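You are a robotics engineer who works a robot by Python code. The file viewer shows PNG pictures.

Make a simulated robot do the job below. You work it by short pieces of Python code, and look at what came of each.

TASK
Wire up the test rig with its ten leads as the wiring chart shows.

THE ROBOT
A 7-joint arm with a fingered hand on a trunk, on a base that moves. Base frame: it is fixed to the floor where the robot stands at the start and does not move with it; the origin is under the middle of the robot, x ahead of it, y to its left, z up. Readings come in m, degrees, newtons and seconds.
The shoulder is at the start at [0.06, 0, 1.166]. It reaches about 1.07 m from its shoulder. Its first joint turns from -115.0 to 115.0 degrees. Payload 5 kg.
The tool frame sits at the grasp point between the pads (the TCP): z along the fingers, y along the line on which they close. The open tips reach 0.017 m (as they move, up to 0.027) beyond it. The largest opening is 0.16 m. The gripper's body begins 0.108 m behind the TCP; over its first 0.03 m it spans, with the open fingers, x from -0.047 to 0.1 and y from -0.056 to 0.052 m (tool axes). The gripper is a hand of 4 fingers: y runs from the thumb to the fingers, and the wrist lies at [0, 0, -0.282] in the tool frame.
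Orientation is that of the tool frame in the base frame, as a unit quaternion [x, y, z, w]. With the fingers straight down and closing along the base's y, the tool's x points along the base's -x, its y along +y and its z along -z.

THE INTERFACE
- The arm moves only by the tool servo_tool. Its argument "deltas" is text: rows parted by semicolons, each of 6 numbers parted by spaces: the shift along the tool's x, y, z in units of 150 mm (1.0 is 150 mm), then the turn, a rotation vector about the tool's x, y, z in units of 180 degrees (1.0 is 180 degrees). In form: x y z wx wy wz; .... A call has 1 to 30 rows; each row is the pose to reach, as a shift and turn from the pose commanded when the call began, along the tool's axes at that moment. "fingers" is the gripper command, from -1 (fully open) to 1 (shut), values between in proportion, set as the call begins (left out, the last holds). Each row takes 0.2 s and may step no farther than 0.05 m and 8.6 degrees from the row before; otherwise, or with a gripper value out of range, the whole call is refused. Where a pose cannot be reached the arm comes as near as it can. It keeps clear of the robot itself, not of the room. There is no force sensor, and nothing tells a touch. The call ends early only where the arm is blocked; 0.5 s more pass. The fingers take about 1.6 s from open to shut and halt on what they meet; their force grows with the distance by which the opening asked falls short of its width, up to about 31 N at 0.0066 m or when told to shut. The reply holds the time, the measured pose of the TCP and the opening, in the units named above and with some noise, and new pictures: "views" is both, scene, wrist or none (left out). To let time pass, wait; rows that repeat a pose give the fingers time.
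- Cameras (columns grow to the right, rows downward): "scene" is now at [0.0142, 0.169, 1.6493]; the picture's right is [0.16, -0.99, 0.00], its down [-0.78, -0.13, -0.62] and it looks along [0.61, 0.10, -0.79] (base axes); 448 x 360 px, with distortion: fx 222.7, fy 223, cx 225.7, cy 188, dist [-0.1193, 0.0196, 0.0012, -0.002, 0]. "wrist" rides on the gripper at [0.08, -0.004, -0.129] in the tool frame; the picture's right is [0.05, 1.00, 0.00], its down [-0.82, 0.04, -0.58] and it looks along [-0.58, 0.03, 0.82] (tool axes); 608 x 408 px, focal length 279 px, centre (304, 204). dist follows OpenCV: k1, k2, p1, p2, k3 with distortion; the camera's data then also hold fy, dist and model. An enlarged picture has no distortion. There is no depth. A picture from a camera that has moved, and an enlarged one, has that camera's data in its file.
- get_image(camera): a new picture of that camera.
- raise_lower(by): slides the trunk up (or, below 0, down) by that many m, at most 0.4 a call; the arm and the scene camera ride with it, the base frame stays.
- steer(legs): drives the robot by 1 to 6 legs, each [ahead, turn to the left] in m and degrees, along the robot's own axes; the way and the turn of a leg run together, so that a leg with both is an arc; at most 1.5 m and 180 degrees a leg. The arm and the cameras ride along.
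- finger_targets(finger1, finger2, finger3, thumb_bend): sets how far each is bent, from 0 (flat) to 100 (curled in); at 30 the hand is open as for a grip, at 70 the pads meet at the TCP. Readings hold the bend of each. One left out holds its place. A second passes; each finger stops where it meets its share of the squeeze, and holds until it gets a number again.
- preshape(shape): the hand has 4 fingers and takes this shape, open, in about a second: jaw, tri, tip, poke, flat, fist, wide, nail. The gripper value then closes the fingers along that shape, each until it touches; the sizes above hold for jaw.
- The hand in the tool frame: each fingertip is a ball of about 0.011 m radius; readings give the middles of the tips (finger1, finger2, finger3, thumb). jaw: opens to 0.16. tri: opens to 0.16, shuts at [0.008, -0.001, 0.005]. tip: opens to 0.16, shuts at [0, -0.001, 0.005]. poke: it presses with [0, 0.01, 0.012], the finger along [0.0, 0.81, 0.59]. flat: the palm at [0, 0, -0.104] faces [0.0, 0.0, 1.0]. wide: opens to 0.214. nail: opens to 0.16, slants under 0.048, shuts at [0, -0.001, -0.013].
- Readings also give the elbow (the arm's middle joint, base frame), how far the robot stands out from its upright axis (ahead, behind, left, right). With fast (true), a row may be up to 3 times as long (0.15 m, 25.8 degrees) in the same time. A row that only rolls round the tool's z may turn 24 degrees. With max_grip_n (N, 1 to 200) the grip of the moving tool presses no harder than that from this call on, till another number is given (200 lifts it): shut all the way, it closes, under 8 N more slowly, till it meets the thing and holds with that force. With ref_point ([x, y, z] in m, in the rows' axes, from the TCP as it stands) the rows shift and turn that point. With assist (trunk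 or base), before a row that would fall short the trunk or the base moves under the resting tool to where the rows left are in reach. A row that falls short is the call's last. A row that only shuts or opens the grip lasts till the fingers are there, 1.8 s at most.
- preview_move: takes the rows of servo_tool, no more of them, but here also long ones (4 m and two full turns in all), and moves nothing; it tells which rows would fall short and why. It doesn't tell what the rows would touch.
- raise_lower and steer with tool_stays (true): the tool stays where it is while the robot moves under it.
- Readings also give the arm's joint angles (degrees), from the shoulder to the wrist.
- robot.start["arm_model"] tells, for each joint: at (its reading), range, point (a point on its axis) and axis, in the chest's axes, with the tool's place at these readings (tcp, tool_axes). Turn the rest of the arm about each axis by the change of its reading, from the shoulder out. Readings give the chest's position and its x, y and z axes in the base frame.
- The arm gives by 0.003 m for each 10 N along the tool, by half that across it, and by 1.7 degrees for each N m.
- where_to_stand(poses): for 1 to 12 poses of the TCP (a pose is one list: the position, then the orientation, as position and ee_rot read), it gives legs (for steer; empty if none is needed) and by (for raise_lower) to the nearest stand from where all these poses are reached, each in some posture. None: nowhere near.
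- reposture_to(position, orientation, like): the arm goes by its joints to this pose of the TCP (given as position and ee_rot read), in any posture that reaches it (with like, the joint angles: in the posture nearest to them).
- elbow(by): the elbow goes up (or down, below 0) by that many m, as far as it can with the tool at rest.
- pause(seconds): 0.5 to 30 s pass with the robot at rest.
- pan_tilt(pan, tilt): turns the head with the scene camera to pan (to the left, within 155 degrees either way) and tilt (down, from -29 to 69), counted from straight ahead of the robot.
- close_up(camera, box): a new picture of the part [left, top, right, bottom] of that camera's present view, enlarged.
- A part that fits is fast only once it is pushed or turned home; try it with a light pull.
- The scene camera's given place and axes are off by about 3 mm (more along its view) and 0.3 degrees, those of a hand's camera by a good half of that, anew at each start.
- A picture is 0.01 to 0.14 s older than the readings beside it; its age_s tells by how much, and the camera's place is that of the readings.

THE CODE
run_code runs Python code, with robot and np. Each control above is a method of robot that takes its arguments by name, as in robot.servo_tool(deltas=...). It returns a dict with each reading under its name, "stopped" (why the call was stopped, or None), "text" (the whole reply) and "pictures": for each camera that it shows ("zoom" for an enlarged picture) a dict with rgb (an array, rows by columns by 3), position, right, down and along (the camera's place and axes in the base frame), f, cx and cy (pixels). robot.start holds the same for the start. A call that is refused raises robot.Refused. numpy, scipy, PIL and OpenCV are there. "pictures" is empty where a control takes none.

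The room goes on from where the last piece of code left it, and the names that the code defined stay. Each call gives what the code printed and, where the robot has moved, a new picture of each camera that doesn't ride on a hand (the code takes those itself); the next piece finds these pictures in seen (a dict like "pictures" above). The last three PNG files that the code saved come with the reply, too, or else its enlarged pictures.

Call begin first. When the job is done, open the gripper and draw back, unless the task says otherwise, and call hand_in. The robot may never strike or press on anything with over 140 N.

Request:
begin()

```text
The code runs in /workdir/runs/start0.
clock: 0.0
position: [0.507, -0.18, 1.1986]
ee_rot: [0.0, 1.0, 0.001, 0.0]
gripper_width: 0.1598
shape: jaw
bend: [30.0, 30.0, 30.0, 30.0]
fingertips: [[0.0301, 0.0904, 0.007], [0.0005, 0.0896, 0.0073], [-0.0293, 0.0899, 0.0069], [-0.0007, -0.0927, 0.0043]]
joint angles: [12.5, 8.1, -10.4, 98.0, -24.3, 88.2, -139.1]
elbow: [0.1507, -0.025, 1.5439]
trunk travel left (down, up): [-0.775, 0.215]
robot x, y, heading: [-0.0009, 0.0008, -0.0]
stands out: [0.574, 0.302, 0.345, 0.345]
chest position: [-0.0005, -0.0001, 1.1732]
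chest axes: [[1.0, 0.0, 0.0], [0.0, 1.0, 0.0], [0.0, 0.0, 1.0]]
head pan, tilt: [9.5, 52.0]
at 0 s; pictures: scene
```

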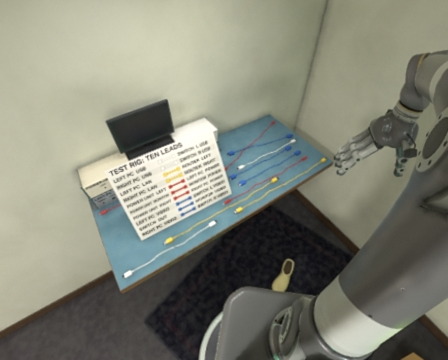

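```python
import numpy as np, json
from PIL import Image
print(robot.start.keys())
print(robot.start['arm_model'])
print(robot.start['text'])
r=robot.close_up(camera='scene', box=[95,130,245,250])
p=r['pictures']; print(p.keys())
z=p['zoom']; print({k:(v if k!='rgb' else v.shape) for k,v in z.items()})
Image.fromarray(z['rgb']).save('a.png')
r=robot.close_up(camera='scene', box=[195,100,345,220])
Image.fromarray(r['pictures']['zoom']['rgb']).save('b.png')
r=robot.get_image(camera='wrist')
Image.fromarray(r['pictures']['wrist']['rgb']).save('c.png')
```

```text
dict_keys(['stopped', 'text', 'clock', 'position', 'ee_rot', 'gripper_width', 'shape', 'bend', 'fingertips', 'joint angles', 'elbow', 'trunk travel left (down, up)', 'robot x, y, heading', 'stands out', 'chest position', 'chest axes', 'head pan, tilt', 'pictures', 'arm_model'])
{'at': [12.51, 8.05, -10.42, 97.97, -24.34, 88.19, -139.08], 'range': [[-112.0, 112.0], [-18.0, 155.0], [-147.0, 147.0], [2.0, 147.0], [-164.0, 164.0], [-164.0, 164.0], [-172.0, 172.0]], 'point': [[0.06, 0.0, -0.1069], [0.06, 0.0, -0.0069], [0.0758, -0.0035, 0.108], [0.1489, -0.0271, 0.3707], [0.2704, -0.0781, 0.3743], [0.5067, -0.1796, 0.3011], [0.5067, -0.1796, 0.2311]], 'axis': [[0.0, 0.0, -1.0], [0.2166, 0.9763, 0.0], [0.1367, -0.0304, 0.9901], [0.3878, 0.9214, -0.0253], [0.8838, -0.3795, -0.2737], [0.6546, 0.567, -0.5], [0.0001, 0.0001, -1.0]], 'slides': [False, False, False, False, False, False, False], 'tcp': [0.5067, -0.1796, 0.0194], 'tool_axes': [[-1.0, 0.0003, -0.0001], [0.0003, 1.0, 0.0001], [0.0001, 0.0001, -1.0]]}
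clock: 0.0
position: [0.507, -0.18, 1.1986]
ee_rot: [0.0, 1.0, 0.001, 0.0]
gripper_width: 0.1598
shape: jaw
bend: [30.0, 30.0, 30.0, 30.0]
fingertips: [[0.0301, 0.0904, 0.007], [0.0005, 0.0896, 0.0073], [-0.0293, 0.0899, 0.0069], [-0.0007, -0.0927, 0.0043]]
joint angles: [12.5, 8.1, -10.4, 98.0, -24.3, 88.2, -139.1]
elbow: [0.1507, -0.025, 1.5439]
trunk travel left (down, up): [-0.775, 0.215]
robot x, y, heading: [-0.0009, 0.0008, -0.0]
stands out: [0.574, 0.302, 0.345, 0.345]
chest position: [-0.0005, -0.0001, 1.1732]
chest axes: [[1.0, 0.0, 0.0], [0.0, 1.0, 0.0], [0.0, 0.0, 1.0]]
head pan, tilt: [9.5, 52.0]
dict_keys(['zoom'])
{'position': array([0.0142, 0.169 , 1.6493]), 'right': array([ 0.1648, -0.9863,  0.    ]), 'down': array([-0.777 , -0.1299, -0.6159]), 'along': array([ 0.6075,  0.1015, -0.7878]), 'f': 634.1, 'cx': 391.3, 'cy': 173.7, 'age_s': 0.105, 'rgb': (358, 448, 3)}
at 0 s; pictures: a.png, b.png, c.png
```

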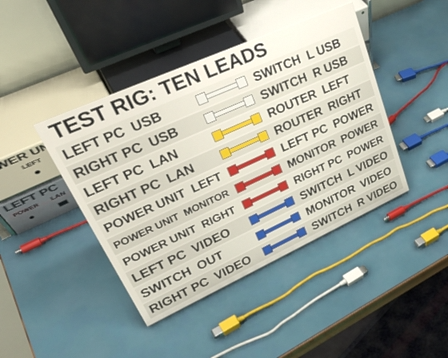

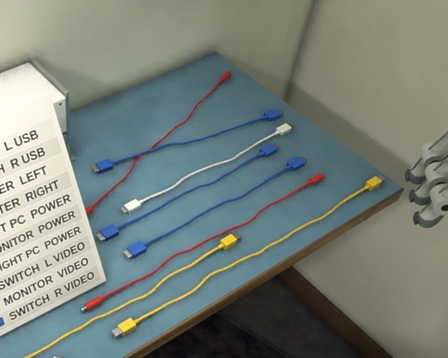

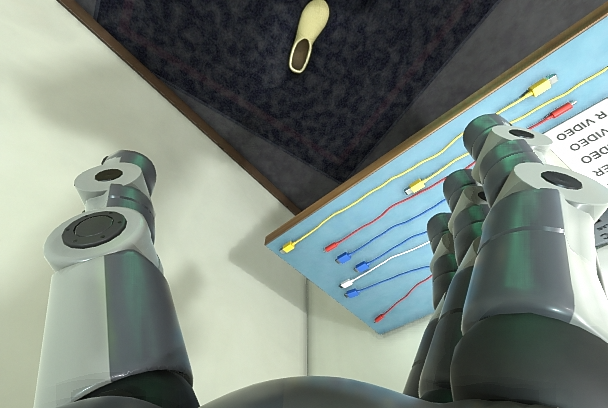

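```python
import cv2, time
from scipy.spatial.transform import Rotation as Rot
def save(p,name,scale=1):
    im=Image.fromarray(p['rgb'] if isinstance(p,dict) else p)
    if scale!=1: im=im.resize((int(im.width*scale),int(im.height*scale)),Image.LANCZOS)
    im.save(name)
def ray(p,u,v):
    f=p['f']; fy=p.get('fy',f)
    if 'dist' in p and p['dist'] is not None:
        K=np.array([[f,0,p['cx']],[0,fy,p['cy']],[0,0,1.]])
        x,y=cv2.undistortPointsIter(np.array([[[u,v]]],float),K,np.array(p['dist'],float),None,None,(cv2.TERM_CRITERIA_COUNT|cv2.TERM_CRITERIA_EPS,50,1e-9))[0,0]
    else: x,y=(u-p['cx'])/f,(v-p['cy'])/fy
    d=x*np.array(p['right'])+y*np.array(p['down'])+np.array(p['along'])
    return np.array(p['position'],float),d/np.linalg.norm(d)
def onz(p,u,v,z):
    o,d=ray(p,u,v); return o+d*(z-o[2])/d[2]
def tri(obs):
    A=np.zeros((3,3));b=np.zeros(3);R=[]
    for p,u,v in obs:
        o,d=ray(p,u,v);M=np.eye(3)-np.outer(d,d);A+=M;b+=M@o;R.append((o,M))
    x=np.linalg.solve(A,b)
    return x,[round(float(np.linalg.norm(M@(x-o))),4) for o,M in R]
def proj(p,X):
    d=np.array(X)-p['position']
    c=np.array([d@p['right'],d@p['down'],d@p['along']])
    f=p['f'];fy=p.get('fy',f)
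    if 'dist' in p and p['dist'] is not None:
        K=np.array([[f,0,p['cx']],[0,fy,p['cy']],[0,0,1.]])
        return cv2.projectPoints(c[None],np.zeros(3),np.zeros(3),K,np.array(p['dist'],float))[0][0,0]
    return np.array([p['cx']+f*c[0]/c[2],p['cy']+fy*c[1]/c[2]])
s0=robot.get_image(camera='scene')['pictures']['scene']
w0=r['pictures']['wrist']
print({k:v for k,v in s0.items() if k!='rgb'})
print({k:v for k,v in w0.items() if k!='rgb'})
print(tri([(s0,322,161),(w0,288,247)]))
print(tri([(s0,274,123),(w0,379,318)]))
print(tri([(s0,333,164),(w0,265,238)]))
save(robot.close_up(camera='scene', box=[70,90,170,180])['pictures']['zoom'],'a.png',2)
save(robot.close_up(camera='scene', box=[70,160,170,260])['pictures']['zoom'],'b.png',2)
save(robot.close_up(camera='scene', box=[160,90,260,180])['pictures']['zoom'],'c.png',2)
```

```text
{'position': array([0.0142, 0.169 , 1.6493]), 'right': array([ 0.1648, -0.9863,  0.    ]), 'down': array([-0.777 , -0.1299, -0.6159]), 'along': array([ 0.6075,  0.1015, -0.7878]), 'f': 222.7, 'cx': 225.7, 'cy': 188.0, 'fy': 223.0, 'dist': array([-0.1193,  0.0196,  0.0012, -0.002 ,  0.    ]), 'model': 'radial', 'age_s': 0.105}
{'position': array([ 0.4235, -0.183 ,  1.3283]), 'right': array([-0.0515,  0.9987, -0.0019]), 'down': array([0.8154, 0.0432, 0.5773]), 'along': array([ 0.5766,  0.0282, -0.8165]), 'f': 279.1, 'cx': 304.0, 'cy': 204.0, 'age_s': 0.119}
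(array([ 0.9021621 , -0.19795887,  0.83600458]), [0.0011, 0.0011])
(array([1.14281484, 0.0684959 , 0.8650789 ]), [0.0029, 0.0029])
(array([ 0.8726611 , -0.25021352,  0.84630396]), [0.006, 0.006])
at 0 s; pictures: a.png, b.png, c.png
```

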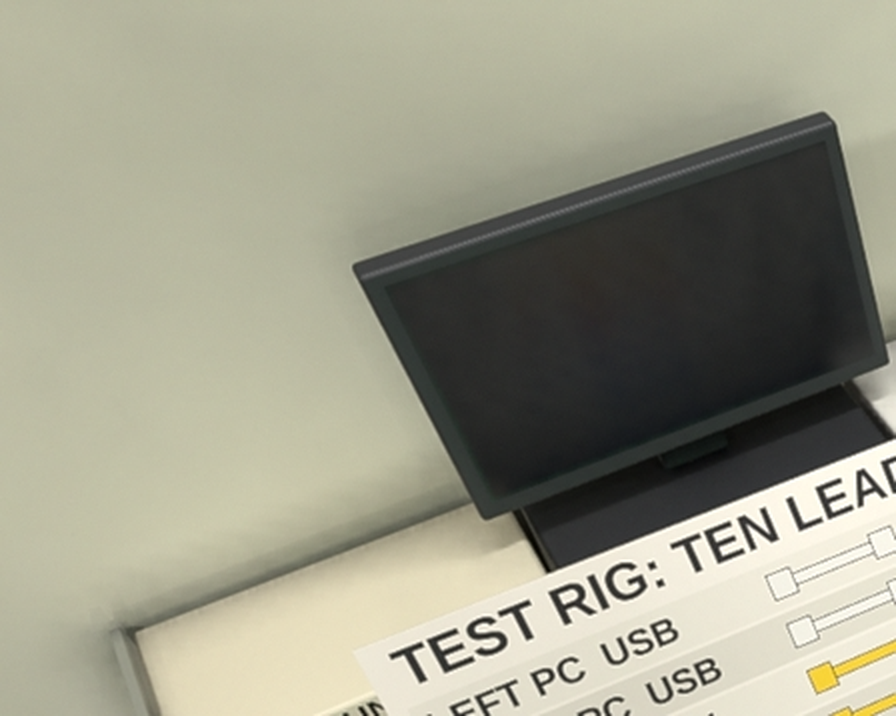

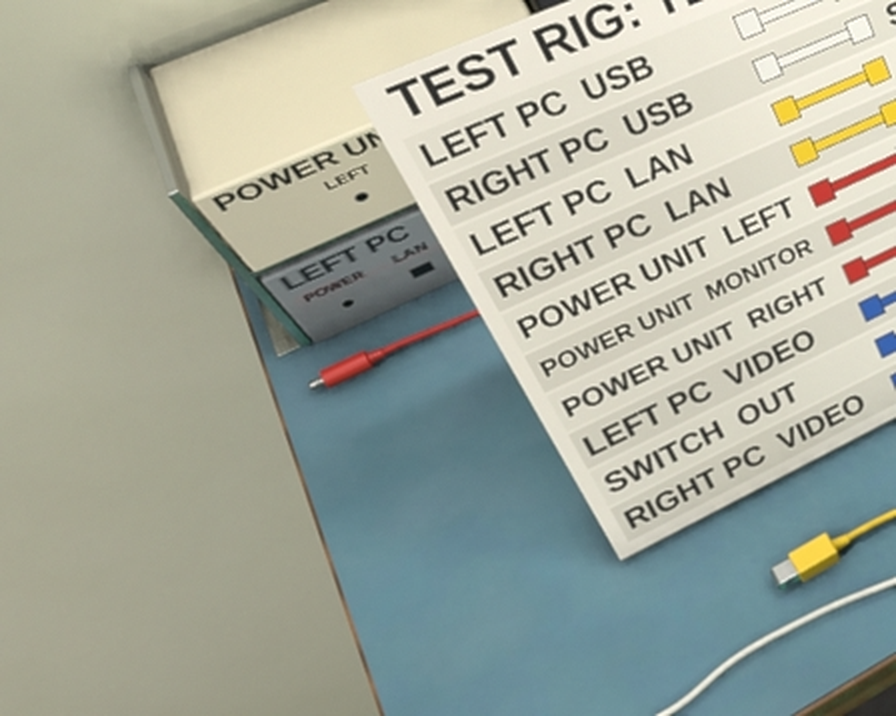

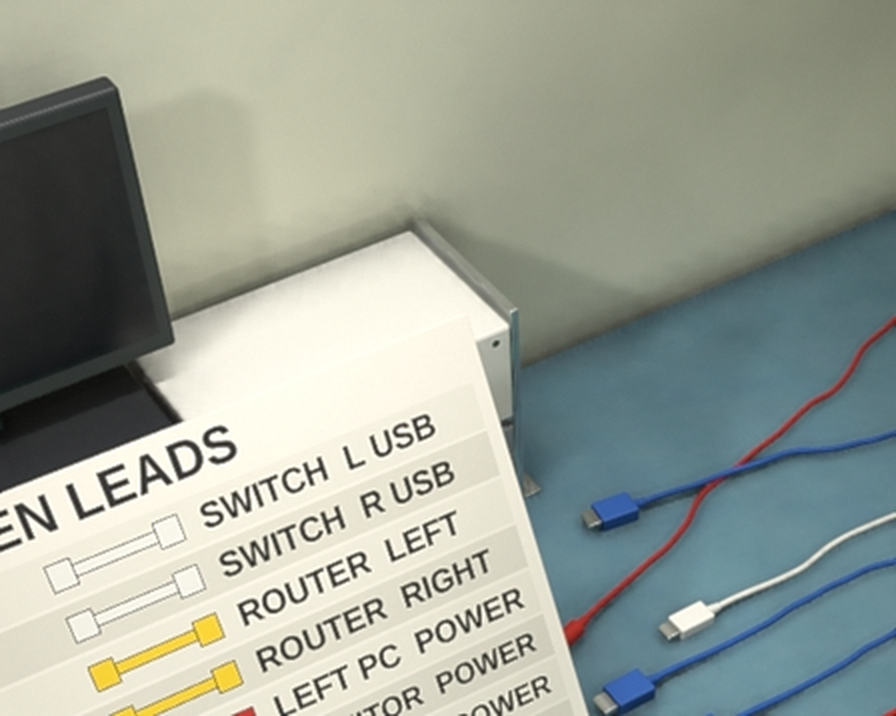

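```python
for n,(u,v) in dict(FL=(121,291),FR=(333,164),BR=(269,116),BLish=(97,195),chartBL=(139,238),chartBR=(232,194),rigL=(104,198),rigR=(219,150)).items():
    print(n,onz(s0,u,v,0.835).round(3))
save(robot.close_up(camera='wrist', box=[456,0,608,200])['pictures']['zoom'],'a.png',2)
r=robot.pan_tilt(pan=0,tilt=69)
save(r['pictures']['scene'],'b.png',2)
r=robot.pan_tilt(pan=70,tilt=50)
save(r['pictures']['scene'],'c.png',2)
```

```text
FL [0.126 0.563 0.835]
FR [ 0.893 -0.256  0.835]
BR [1.261 0.097 0.835]
BLish [0.502 0.864 0.835]
chartBL [0.333 0.576 0.835]
chartBR [0.613 0.24  0.835]
rigL [0.492 0.82  0.835]
rigR [0.892 0.352 0.835]
at 3 s; pictures: scene, a.png, b.png, c.png
```

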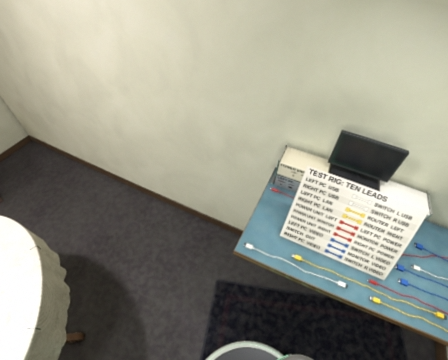

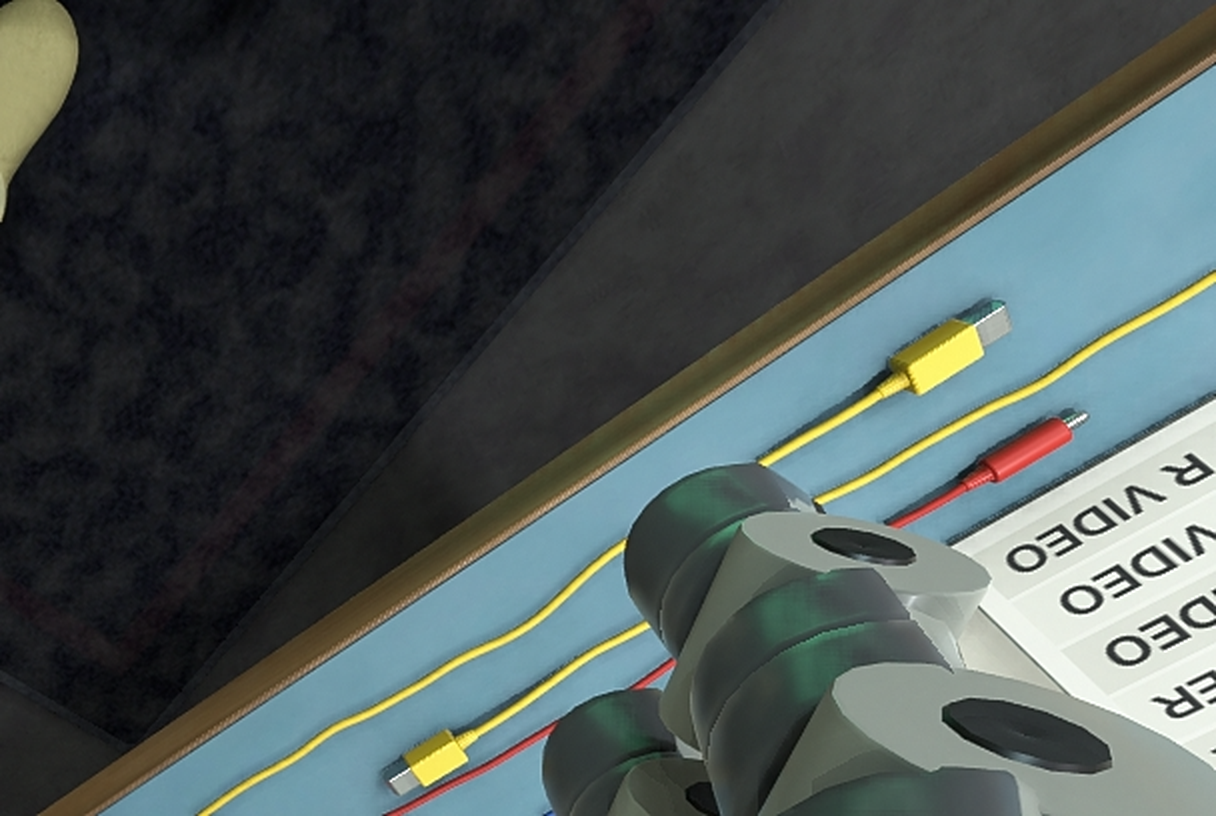

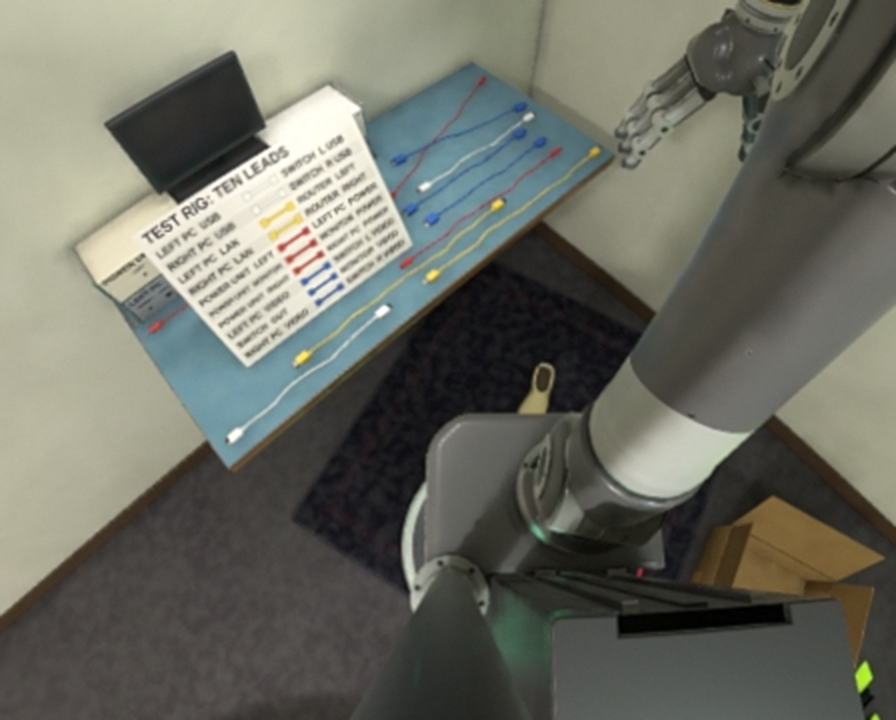

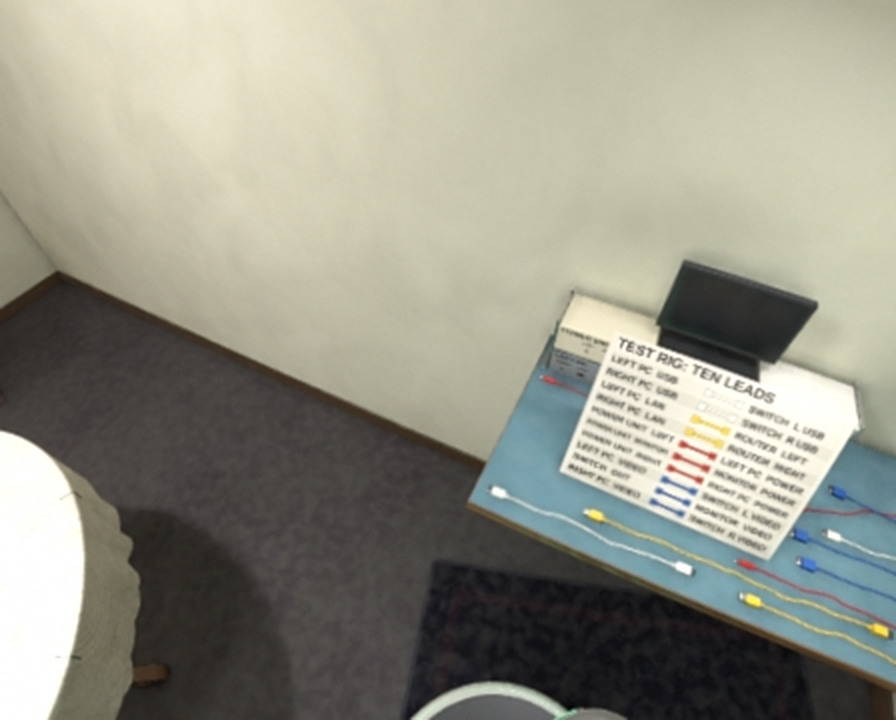

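```python
r=robot.steer(legs=[[0,42]])
print(r['text'])
r=robot.pan_tilt(pan=-10,tilt=50)
s1=r['pictures']['scene']; save(s1,'a.png',2)
w1=robot.get_image(camera='wrist')['pictures']['wrist']
save(w1['rgb'][::-1,::-1].copy(),'b.png',2)
print(s1['position'])
```

```text
clock: 5.4
position: [0.5001, 0.1961, 1.2038]
ee_rot: [-0.35, 0.937, 0.0, 0.0]
gripper_width: 0.1598
shape: jaw
bend: [30.0, 30.0, 30.0, 30.0]
fingertips: [[0.0298, 0.0906, 0.0058], [-0.0001, 0.0899, 0.0065], [-0.0295, 0.0903, 0.0056], [-0.0007, -0.0927, 0.0043]]
joint angles: [12.5, 7.9, -10.4, 97.4, -24.8, 89.2, -139.4]
elbow: [0.1301, 0.0788, 1.5458]
trunk travel left (down, up): [-0.775, 0.215]
robot x, y, heading: [-0.0034, 0.0, 40.9]
stands out: [0.573, 0.302, 0.345, 0.345]
chest position: [-0.0003, -0.0003, 1.1732]
chest axes: [[0.7555, 0.6552, 0.0], [-0.6552, 0.7555, 0.0002], [0.0002, -0.0001, 1.0]]
head pan, tilt: [70.0, 49.9]
[-0.0815  0.1187  1.6521]
at 7 s; pictures: scene, a.png, b.png
```

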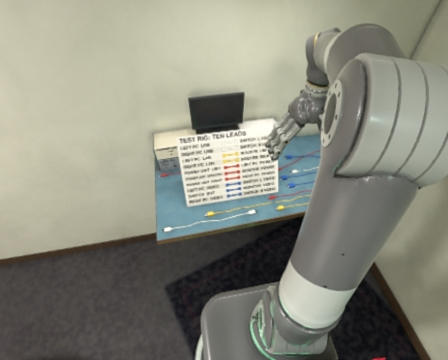

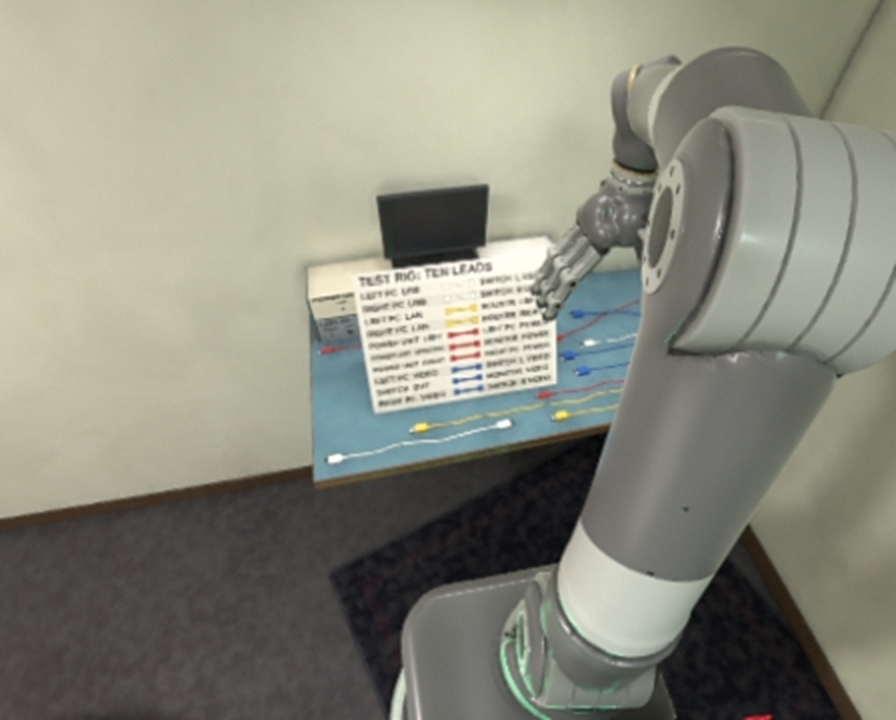

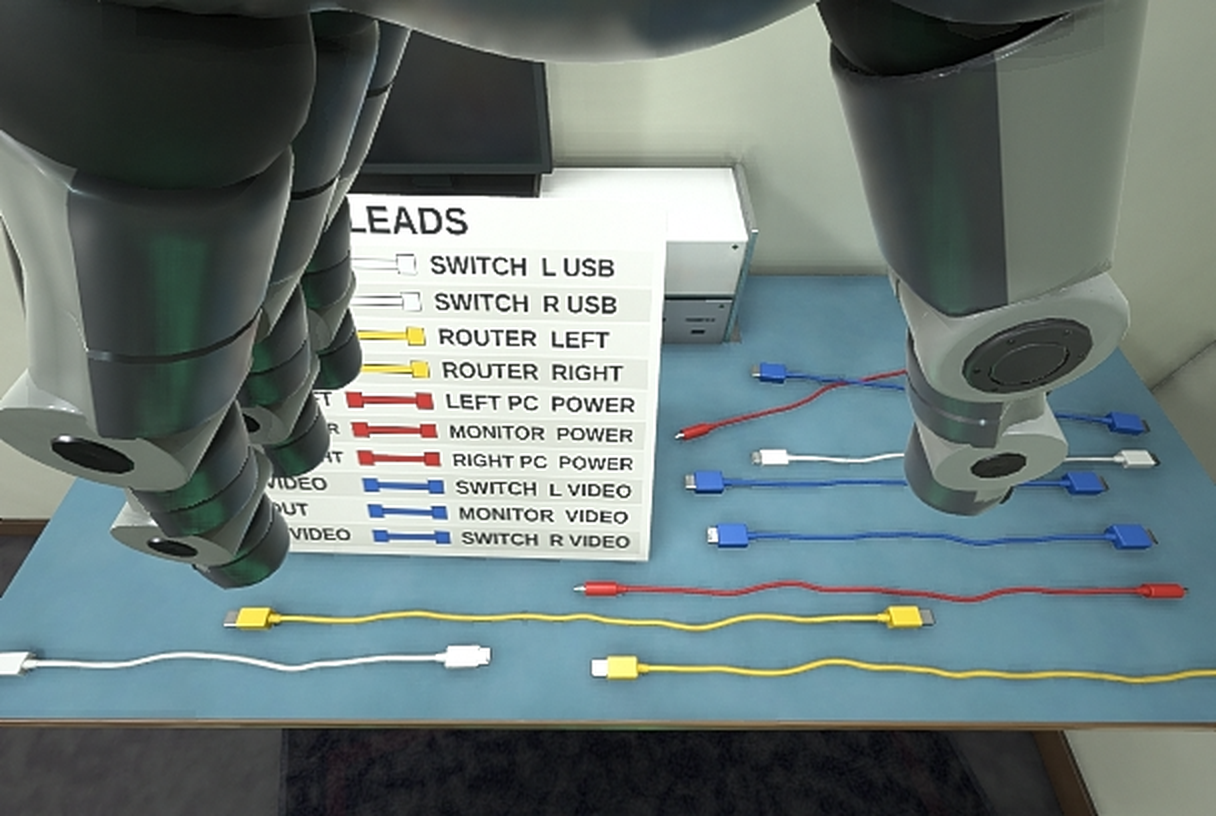

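```python
TH=np.radians(43.0)
def Rz(a): return Rot.from_euler('z',a,degrees=True).as_matrix()
def Ry(a): return Rot.from_euler('y',a,degrees=True).as_matrix()
def Rx(a): return Rot.from_euler('x',a,degrees=True).as_matrix()
BW=Rz(43.0)   # W -> base
def W(p): return BW.T@np.array(p,float)
def B(p): return BW@np.array(p,float)
def toW(p):
    q=dict(p)
    for k in ('position','right','down','along'): q[k]=BW.T@np.array(p[k],float)
    return q
def fw(u,v): return (608-1-(u/2-0.25), 408-1-(v/2-0.25))
s0W,s1W,w0W,w1W=map(toW,(s0,s1,w0,w1))
print('chart TR',tri([(s0W,160+470/8.96,90+318/8.96),(w1W,*fw(666,208))]))
print('chart BR',tri([(s0W,232.3,194),(w1W,*fw(648,560))]))
print('rig top front R',tri([(s0W,160+512/8.96,90+310/8.96),(w1W,*fw(756,231))]))
print('rig top back R',tri([(s0W,160+412/8.96,90+232/8.96),(w1W,*fw(733,169))]))
print('rig foot R',tri([(s0W,160+538/8.96,90+489/8.96),(w1W,*fw(738,343))]))
print('yel', tri([(w0W,456+940/8,355/8),(w1W,*fw(622,666))]))
for u,v in [(50,718),(600,721),(1200,723),(800,275),(1000,276)]: print(onz(w1W,*fw(u,v),0.835))
print(w1W['position'])
```

```text
chart TR (array([ 0.74168618, -0.23419576,  1.12285166]), [0.0086, 0.0086])
chart BR (array([ 0.59096526, -0.23057036,  0.86602668]), [0.0016, 0.0016])
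rig top front R (array([ 0.88462806, -0.34080427,  0.99750974]), [0.0089, 0.0089])
rig top back R (array([ 0.96503482, -0.3250957 ,  1.01066809]), [0.0062, 0.0062])
rig foot R (array([ 0.81495966, -0.32259519,  0.92363271]), [0.0178, 0.0178])
yel (array([ 0.47217609, -0.19056253,  0.90372995]), [0.0298, 0.0298])
[0.46458647 0.24580654 0.835     ]
[ 0.46908031 -0.19183403  0.835     ]
[ 0.47484439 -0.66716713  0.835     ]
[ 0.99337277 -0.44689888  0.835     ]
[ 0.99544153 -0.71255412  0.835     ]
[ 0.41699273 -0.19769963  1.3408    ]
at 7 s; pictures: none, as the robot has not moved
```

```python
class S: pass
S.last=None; S.p=None; S.R=None
def upd(r,reset=False):
    S.last=r
    S.mp=W(r['position']); S.mR=BW.T@Rot.from_quat(r['ee_rot']).as_matrix()
    if reset or S.p is None: S.p=S.mp.copy(); S.R=S.mR.copy()
    return r
R0=np.array([[-1,0,0],[0,1,0],[0,0,-1.]])   # fingers down, camera at the robot's side
def ori(yaw=0,pitch=0,roll=0):
    # pitch>0: fingers lean forward (pointing ahead and down)
    return Rz(yaw)@Rx(roll)@Ry(-pitch)@R0
def rows_for(poses):
    out=[]
    for p,R in poses:
        d=S.R.T@(np.array(p)-S.p)/0.15
        w=Rot.from_matrix(S.R.T@R).as_rotvec(degrees=True)/180
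        out.append(' '.join('%.6f'%x for x in np.r_[d,w]))
    return '; '.join(out)
def interp(p0,Ra,p1,Rb,step,astep):
    w=Rot.from_matrix(Ra.T@Rb).as_rotvec()
    n=int(max(1,np.ceil(np.linalg.norm(p1-p0)/step-1e-9),np.ceil(np.degrees(np.linalg.norm(w))/astep-1e-9)))
    return [(p0+(p1-p0)*k/n, Ra@Rot.from_rotvec(w*k/n).as_matrix()) for k in range(1,n+1)]
def run(poses,verbose=False,**kw):
    while poses:
        ch,poses=poses[:30],poses[30:]
        r=robot.servo_tool(deltas=rows_for(ch),**kw)
        S.p,S.R=np.array(ch[-1][0],float),ch[-1][1]
        upd(r)
        if r['stopped']:
            print('STOPPED:',r['stopped']); upd(r,True); return r
    return r
def go(p=None,R=None,step=0.03,astep=6,**kw):
    p=S.p.copy() if p is None else np.array(p,float); R=S.R if R is None else R
    return run(interp(S.p,S.R,p,R,step,astep),**kw)
def path(pts,step=0.03,astep=6,**kw):
    ps=[];p,R=S.p,S.R
    for q in pts:
        if isinstance(q,tuple): p1,R1=np.array(q[0],float),q[1]
        else: p1,R1=np.array(q,float),R
        ps+=interp(p,R,p1,R1,step,astep);p,R=p1,R1
    return run(ps,**kw)
def prev(pts):
    r=robot.preview_move(deltas=rows_for(pts)); return r['text']
def st():
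    r=S.last
    e=Rot.from_matrix(S.mR@S.R.T).as_rotvec(degrees=True)
    print('t',r['clock'],'p',S.mp.round(4),'err mm',((S.mp-S.p)*1000).round(1),'rot err',e.round(2),'w',r['gripper_width'],'q',r['joint angles'],'trunk',r['trunk travel left (down, up)'])
def flip(p):
    q=dict(p); q['rgb']=p['rgb'][::-1,::-1].copy(); h,w=q['rgb'].shape[:2]
    q['right']=-p['right'];q['down']=-p['down'];q['cx']=w-1-p['cx'];q['cy']=h-1-p['cy']
    return q
def scaled(p,s):
    q=dict(p); h,w=p['rgb'].shape[:2]
    q['rgb']=cv2.resize(p['rgb'],(w*s,h*s),interpolation=cv2.INTER_CUBIC)
    q['f']=p['f']*s
    if 'fy' in p:q['fy']=p['fy']*s
    q['cx']=(p['cx']+.5)*s-.5;q['cy']=(p['cy']+.5)*s-.5
    return q
def wpic(name=None,s=2):
    r=robot.get_image(camera='wrist')
    q=scaled(flip(toW(r['pictures']['wrist'])),s)
    if name: save(q,name)
    return q
def spic(name=None,s=2):
    r=robot.get_image(camera='scene')
    q=scaled(toW(r['pictures']['scene']),s)
    if name: save(q,name)
    return q
upd(robot.pause(seconds=0.5),True); st()
print(Rot.from_matrix(S.R@R0.T).as_rotvec(degrees=True))
wA=wpic()
r=go([0.55,-0.50,1.2],ori(50,20)); st()
wB=wpic('a.png')
```

```text
t 7.8 p [ 0.5003 -0.1966  1.211 ] err mm [0. 0. 0.] rot err [0. 0. 0.] w 0.1598 q [12.5, 7.8, -10.4, 96.7, -25.2, 90.2, -139.8] trunk [-0.775, 0.215]
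[-0.06463121  0.1486416  -2.14276428]
t 12.1 p [ 0.5327 -0.4025  1.1965] err mm [-17.3  97.5  -3.5] rot err [ -2.69   5.75 -16.83] w 0.1598 q [84.9, 59.6, 93.0, 71.0, -88.2, 114.1, -171.3] trunk [-0.775, 0.215]
at 12 s; pictures: scene, a.png
```

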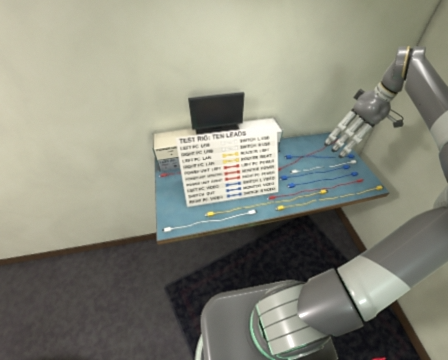

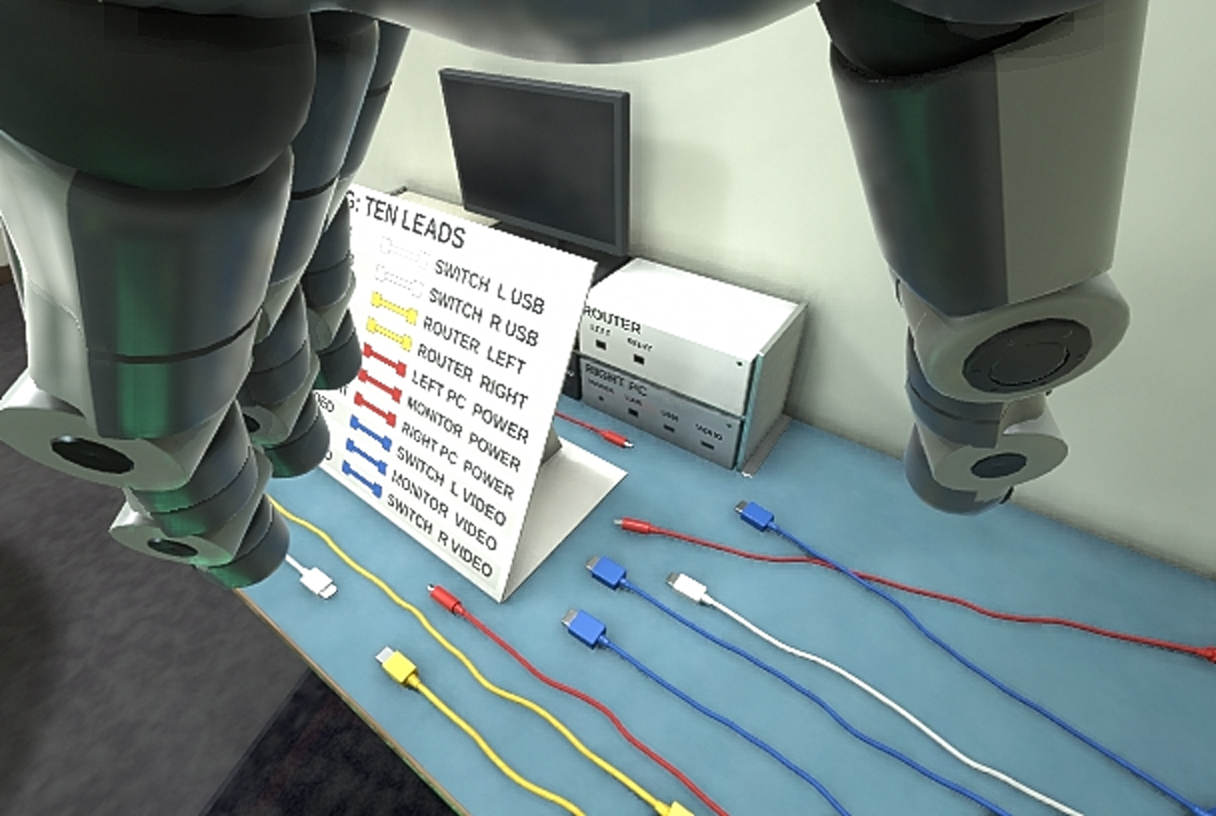

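```python
print(S.last['text'])
upd(robot.pause(seconds=0.5),True)
def zoom(box,name=None,s=2,cam='wrist'):
    # box in the coordinates of the 2x (flipped for wrist) picture
    l,t,r_,b=[x/2 for x in box]
    if cam=='wrist':
        l,r_,t,b=608-r_,608-l,408-b,408-t
    r=robot.close_up(camera=cam,box=[int(round(x)) for x in (l,t,r_,b)])
    q=toW(r['pictures']['zoom'])
    if cam=='wrist': q=flip(q)
    q=scaled(q,s)
    if name: save(q,name)
    return q
zB1=zoom([420,400,720,600],'a.png')
zB2=zoom([520,280,820,480],'b.png')
for n,a,b in [('chTR',(666,208),(596,262)),('chBR',(648,560),(500,601)),('rigTFR',(756,231),(760,355)),('rigfoot',(738,343),(747,475)),('yel',(622,666),(398,666)),('red',(600,589),(446,599)),('blue',(731,535),(586,628)),('white',(772,457),(688,587)),('monBR',(551,170),(626,257))]:
    x,e=tri([(wA,*a),(wB,*b)]);print(n,x.round(4),e)
```

```text
clock: 12.1
position: [0.6641, 0.0689, 1.1965]
ee_rot: [-0.61, 0.783, 0.087, 0.086]
gripper_width: 0.1598
shape: jaw
bend: [30.0, 30.0, 30.0, 30.0]
fingertips: [[0.0298, 0.0906, 0.0058], [-0.0001, 0.0899, 0.0065], [-0.0295, 0.0903, 0.0056], [-0.0007, -0.0927, 0.0043]]
joint angles: [84.9, 59.6, 93.0, 71.0, -88.2, 114.1, -171.3]
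elbow: [0.3115, -0.1636, 1.3652]
out of reach, approached as far as the arm can: row 8 (row 8: joint 7 at its end (1 is at the shoulder); short by 0.015 m and 3.0 degrees)
joints allow a turn about the tool's z of: [340.0, 0.0]
trunk travel left (down, up): [-0.775, 0.215]
robot x, y, heading: [-0.0034, 0.0, 40.9]
stands out: [0.623, 0.302, 0.345, 0.491]
chest position: [-0.0004, -0.0003, 1.1735]
chest axes: [[0.7563, 0.6543, 0.0001], [-0.6543, 0.7563, 0.0002], [0.0, -0.0002, 1.0]]
head pan, tilt: [-10.1, 49.9]
chTR [ 0.7479 -0.2334  1.1112] [0.0023, 0.0023]
chBR [ 0.5952 -0.2324  0.8523] [0.0007, 0.0007]
rigTFR [ 0.8608 -0.333   1.004 ] [0.0007, 0.0007]
rigfoot [ 0.8576 -0.3451  0.8512] [0.0007, 0.0007]
yel [ 0.5055 -0.2088  0.8584] [0.0001, 0.0001]
red [ 0.5697 -0.1898  0.8491] [0.0007, 0.0007]
blue [ 0.6197 -0.3095  0.8524] [0.0004, 0.0004]
white [ 0.7035 -0.3604  0.8521] [0.0004, 0.0004]
monBR [ 0.9354 -0.1339  1.0175] [0.0016, 0.0016]
at 13 s; pictures: scene, a.png, b.png
```

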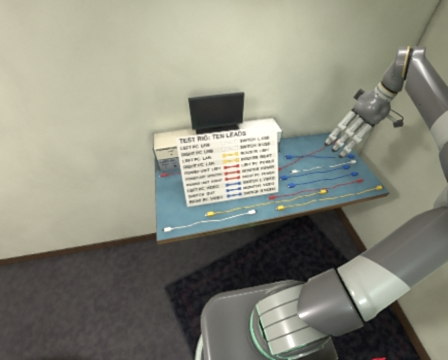

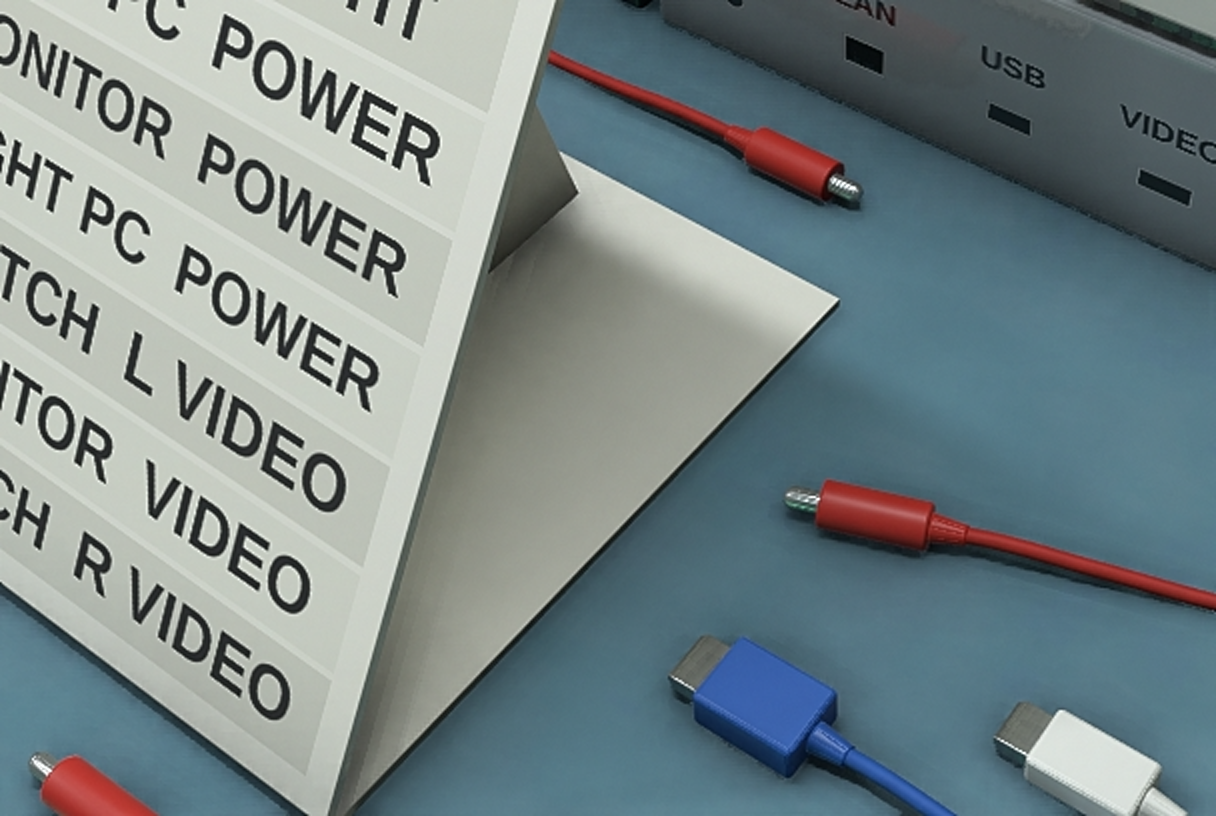

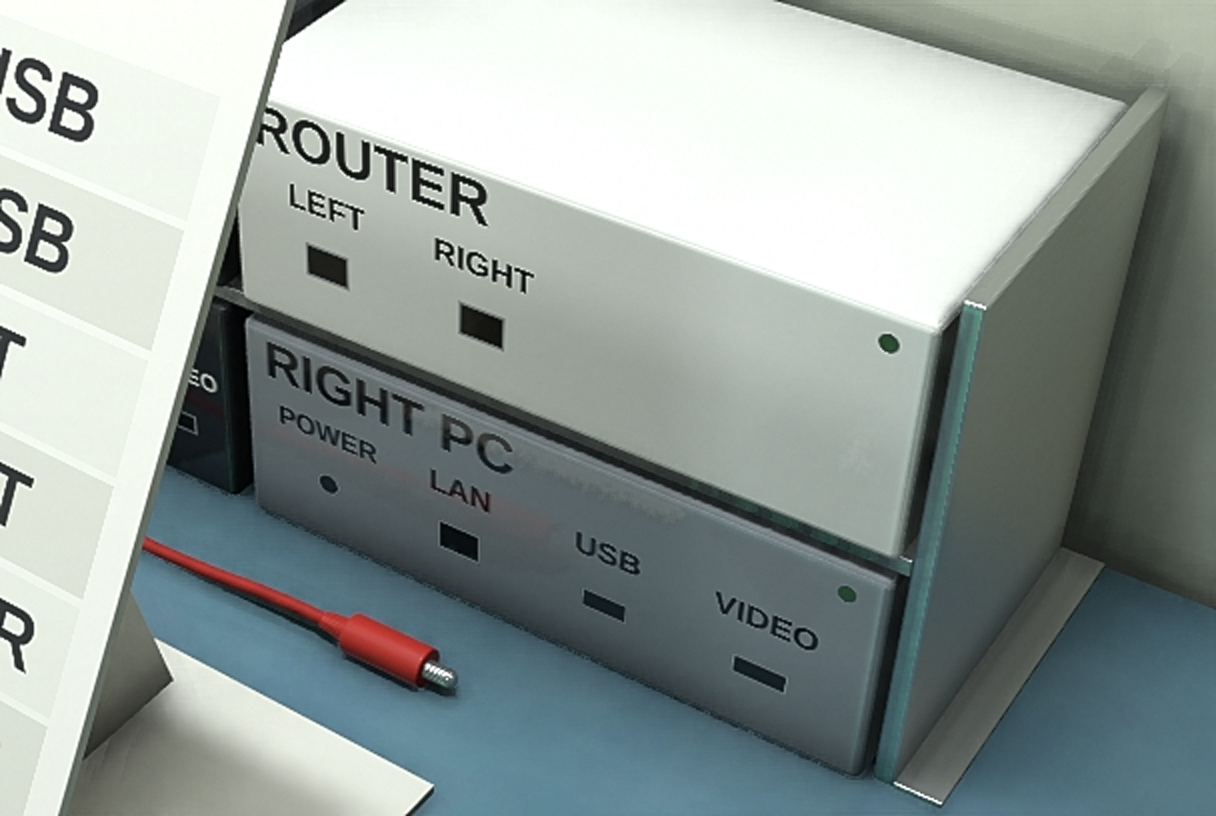

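```python
AM=robot.start['arm_model']
q0=np.array(AM['at']);AX=np.array(AM['axis']);AX/=np.linalg.norm(AX,axis=1)[:,None];PT=np.array(AM['point']);RG=np.array(AM['range'])
T0p=np.array(AM['tcp']);T0R=np.array(AM['tool_axes']).T
def fk(q,full=False):
    R=np.eye(3);t=np.zeros(3);ax=[];pt=[]
    for i in range(7):
        ax.append(R@AX[i]);pt.append(R@PT[i]+t)
        Ri=Rot.from_rotvec(AX[i]*np.radians(q[i]-q0[i])).as_matrix()
        t=R@(PT[i]-Ri@PT[i])+t;R=R@Ri
    p=R@T0p+t;RR=R@T0R
    return (p,RR,np.array(ax),np.array(pt)) if full else (p,RR)
def chest(r=None):
    r=r or S.last
    return W(r['chest position']),BW.T@np.array(r['chest axes']).T
c,C=chest();p,R=fk(S.last['joint angles']);print(c+C@p,S.mp,Rot.from_matrix((C@R).T@S.mR).as_rotvec(degrees=True))
from scipy.optimize import least_squares
def ik(p,R,qi,c=None,C=None,w=0.002):
    if c is None:c,C=chest()
    pl=C.T@(np.array(p)-c);Rl=C.T@R;qi=np.array(qi,float)
    def f(q):
        pp,RR=fk(q)
        return np.r_[(pp-pl)*1000,Rot.from_matrix(RR@Rl.T).as_rotvec(degrees=True)*3,w*(q-qi)]
    s=least_squares(f,np.clip(qi,RG[:,0]+2.01,RG[:,1]-2.01),bounds=(RG[:,0]+2,RG[:,1]-2))
    return s.x,np.linalg.norm(s.fun[:6])
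r=robot.pan_tilt(pan=90,tilt=40);sL=scaled(toW(r['pictures']['scene']),2);save(sL,'a.png')
r=robot.pan_tilt(pan=150,tilt=40);sL2=scaled(toW(r['pictures']['scene']),2);save(sL2,'b.png')
r=robot.pan_tilt(pan=-110,tilt=40);sL3=scaled(toW(r['pictures']['scene']),2);save(sL3,'c.png')
```

```text
[ 0.53307253 -0.40284611  1.19012463] [ 0.53304242 -0.4027245   1.1964    ] [-0.02000191  0.0646733   0.03764971]
at 21 s; pictures: scene, a.png, b.png, c.png
```

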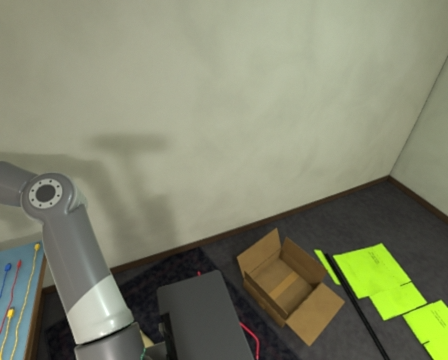

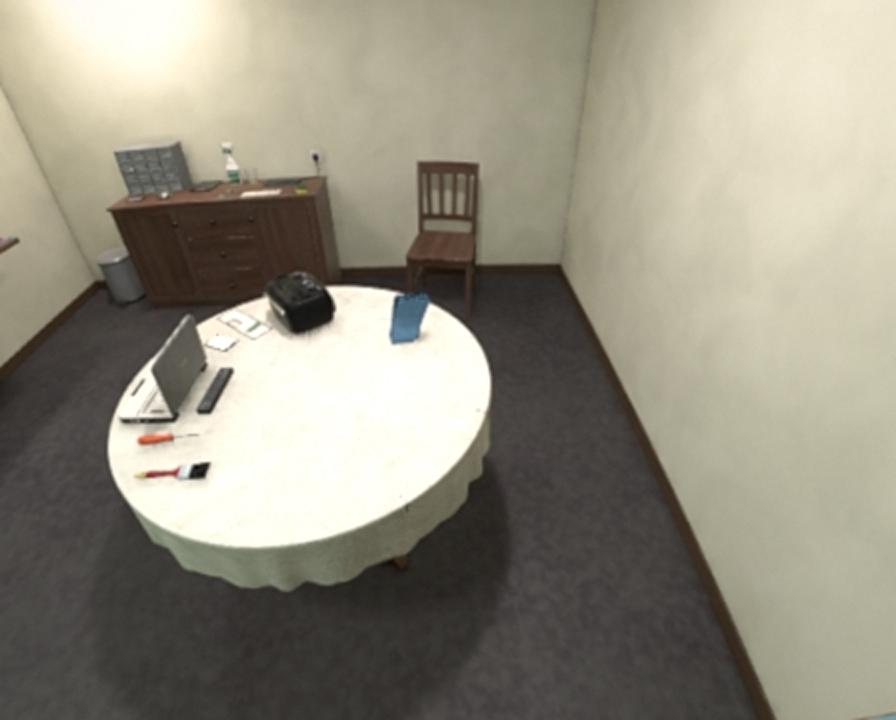

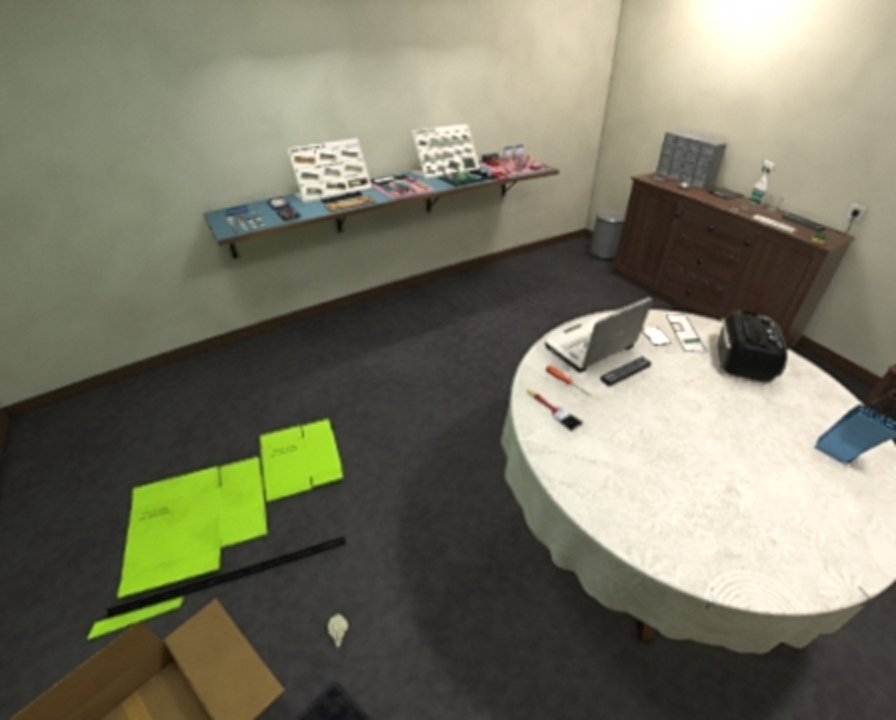

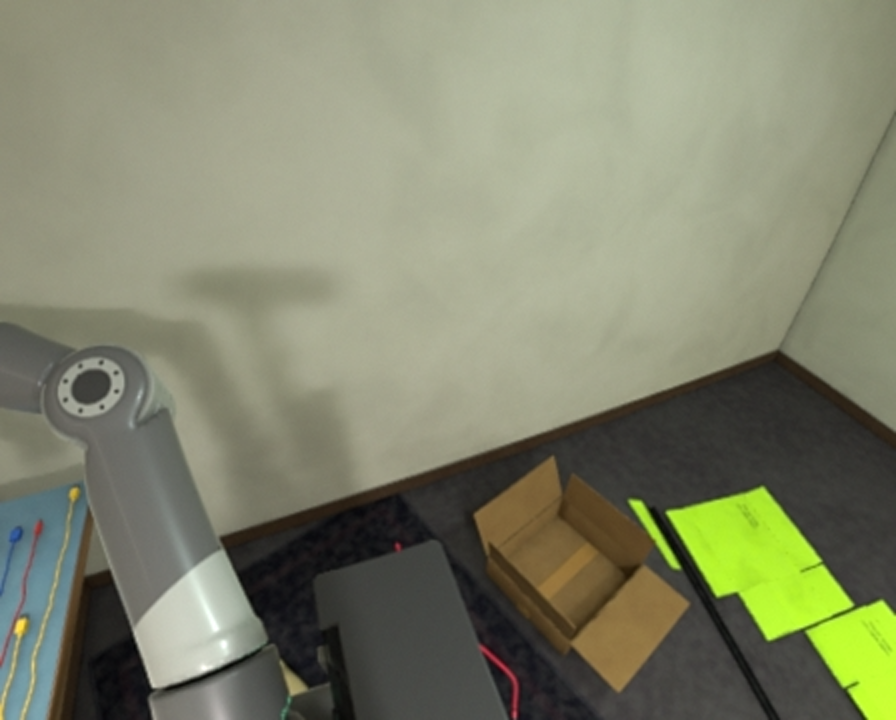

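```python
print('slipper',onz(s0W,288,260,0.02),onz(s0W,278,290,0.02))
print('wallR',onz(sL3,400,490,0),onz(sL3,780,362,0),'box',onz(sL3,570,650,0),onz(sL3,490,580,0), 'red',onz(sL3,398,545,0),onz(sL3,515,690,0))
print('wall front',onz(sL,565,272,0),onz(sL,755,700,0))
for z in (0.72,0.76):
  print([onz(sL,u,v,z).round(2) for u,v in [(490,385),(440,480),(370,520),(260,547),(160,525),(110,440),(330,286),(405,340),(205,470)]])
for nm,(u,v) in dict(lamp=(338,630),bar=(343,541),rug=(337,685)).items(): print(nm,onz(sL2,u,v,0))
def branches(p,R,c=None,C=None,n=30,seed=0):
    rng=np.random.default_rng(seed);out=[]
    for k in range(n):
        qi=np.array([0,40,0,80,0,0,0.])+rng.uniform(-1,1,7)*[15,10,15,10,120,120,170]
        q,e=ik(p,R,qi,c,C)
        if e<0.5 and not any(np.sign(q[5])==np.sign(o[5]) and abs(q[6]-o[6])<90 for o in out): out.append(q)
    return out
c,C=chest()
for yaw in (90,-90):
  for tilt in (20,30):
    R=Ry(tilt)@ori(yaw)
    print(yaw,tilt,R[:,2].round(2),[q.round(0) for q in branches([0.73,-0.015,1.08],R,c+[0.05,0,0.2],C,8)])
```

```text
slipper [ 0.35335488 -0.60196046  0.02      ] [ 0.2300756  -0.39588666  0.02      ]
wallR [-0.32178983 -1.11541877  0.        ] [-2.88821998 -1.08975254  0.        ] box [-6.61427494e-01 -2.39928825e-01 -2.22044605e-16] [-5.15382786e-01 -5.83555234e-01 -2.22044605e-16] red [-2.32992116e-01 -8.58907960e-01 -2.22044605e-16] [-0.42751778 -0.20439965  0.        ]
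wall front [1.00491187 3.5407173  0.        ] [0.97699176 0.51629527 0.        ]
[array([0.11, 1.32, 0.72]), array([-0.06,  0.95,  0.72]), array([-0.23,  0.84,  0.72]), array([-0.48,  0.77,  0.72]), array([-0.75,  0.83,  0.72]), array([-1.05,  1.11,  0.72]), array([-0.53,  2.02,  0.72]), array([-0.17,  1.59,  0.72]), array([-0.7 ,  1.  ,  0.72])]
[array([0.1 , 1.28, 0.76]), array([-0.06,  0.92,  0.76]), array([-0.22,  0.82,  0.76]), array([-0.46,  0.75,  0.76]), array([-0.72,  0.8 ,  0.76]), array([-1.01,  1.08,  0.76]), array([-0.51,  1.94,  0.76]), array([-0.17,  1.53,  0.76]), array([-0.67,  0.97,  0.76])]
lamp [-0.83583971  0.1727827   0.        ]
bar [-1.15817348  0.32680017  0.        ]
rug [-0.66913412  0.09924204  0.        ]
90 20 [-0.34  0.   -0.94] [array([-27.,  77., -63.,  59.,  18., 113., 117.]), array([ -16.,   66.,  -32.,   59., -123.,  -99.,   16.])]
90 30 [-0.5   0.   -0.87] [array([-18.,  84., -61.,  38.,   3., 135., 111.]), array([  -9.,   75.,  -24.,   38., -117., -123.,   34.])]
-90 20 [-0.34  0.   -0.94] [array([-13.,  64., -25.,  59.,  -8.,  97., -41.]), array([ -15.,   65.,  -28.,   59., -126.,  -98., -163.])]
-90 30 [-0.5   0.   -0.87] [array([-11.,  76., -29.,  38., -18., 124., -53.]), array([ -10.,   76.,  -26.,   38., -115., -123., -146.])]
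at 21 s; pictures: none, as the robot has not moved
```

```python
def repost(p,R,like=None):
    kw={} if like is None else dict(like=[float(x) for x in like])
    r=robot.reposture_to(position=[float(x) for x in B(p)],orientation=[float(x) for x in Rot.from_matrix(BW@R).as_quat()],**kw)
    upd(r,True)
    if r['stopped']: print('STOPPED',r['stopped'])
    S.p=np.array(p,float) if np.linalg.norm(S.mp-p)<0.002 else S.p
    return r
_run0=run
def run(poses,**kw):
    while poses:
        ch,poses=poses[:30],poses[30:]
        r=robot.servo_tool(deltas=rows_for(ch),**kw)
        S.p,S.R=np.array(ch[-1][0],float),ch[-1][1]
        upd(r)
        short=[l for l in r['text'].split('\n') if 'out of reach' in l or 'short' in l or 'block' in l]
        if r['stopped'] or short:
            print('STOPPED:',r['stopped'],short); upd(r,True); S.ok=False; return r
    S.ok=True
    return r
robot.pan_tilt(pan=-10,tilt=52)
upd(robot.raise_lower(by=0.19),True); st()
q,e=ik([0.48,0.02,1.33],ori(-5,0),[0,30,0,100,-25,88,-150]);print(q.round(0),e)
repost([0.48,0.02,1.33],ori(-5,0),q); st()
wC=wpic('a.png')
```

```text
t 25.6 p [ 0.5334 -0.4043  1.3862] err mm [0. 0. 0.] rot err [0. 0. 0.] w 0.1598 q [84.8, 59.8, 93.2, 70.7, -88.7, 114.5, -171.5] trunk [-0.965, 0.025]
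[  -3.    1.    2.  114.  -22.   77. -103.] 0.0001372056787834753
t 30.6 p [0.4792 0.0193 1.3304] err mm [-0.8 -0.7  0.4] rot err [0. 0. 0.] w 0.1598 q [4.8, 1.6, 10.3, 114.5, -21.7, 75.3, -102.4] trunk [-0.965, 0.025]
at 31 s; pictures: scene, a.png
```

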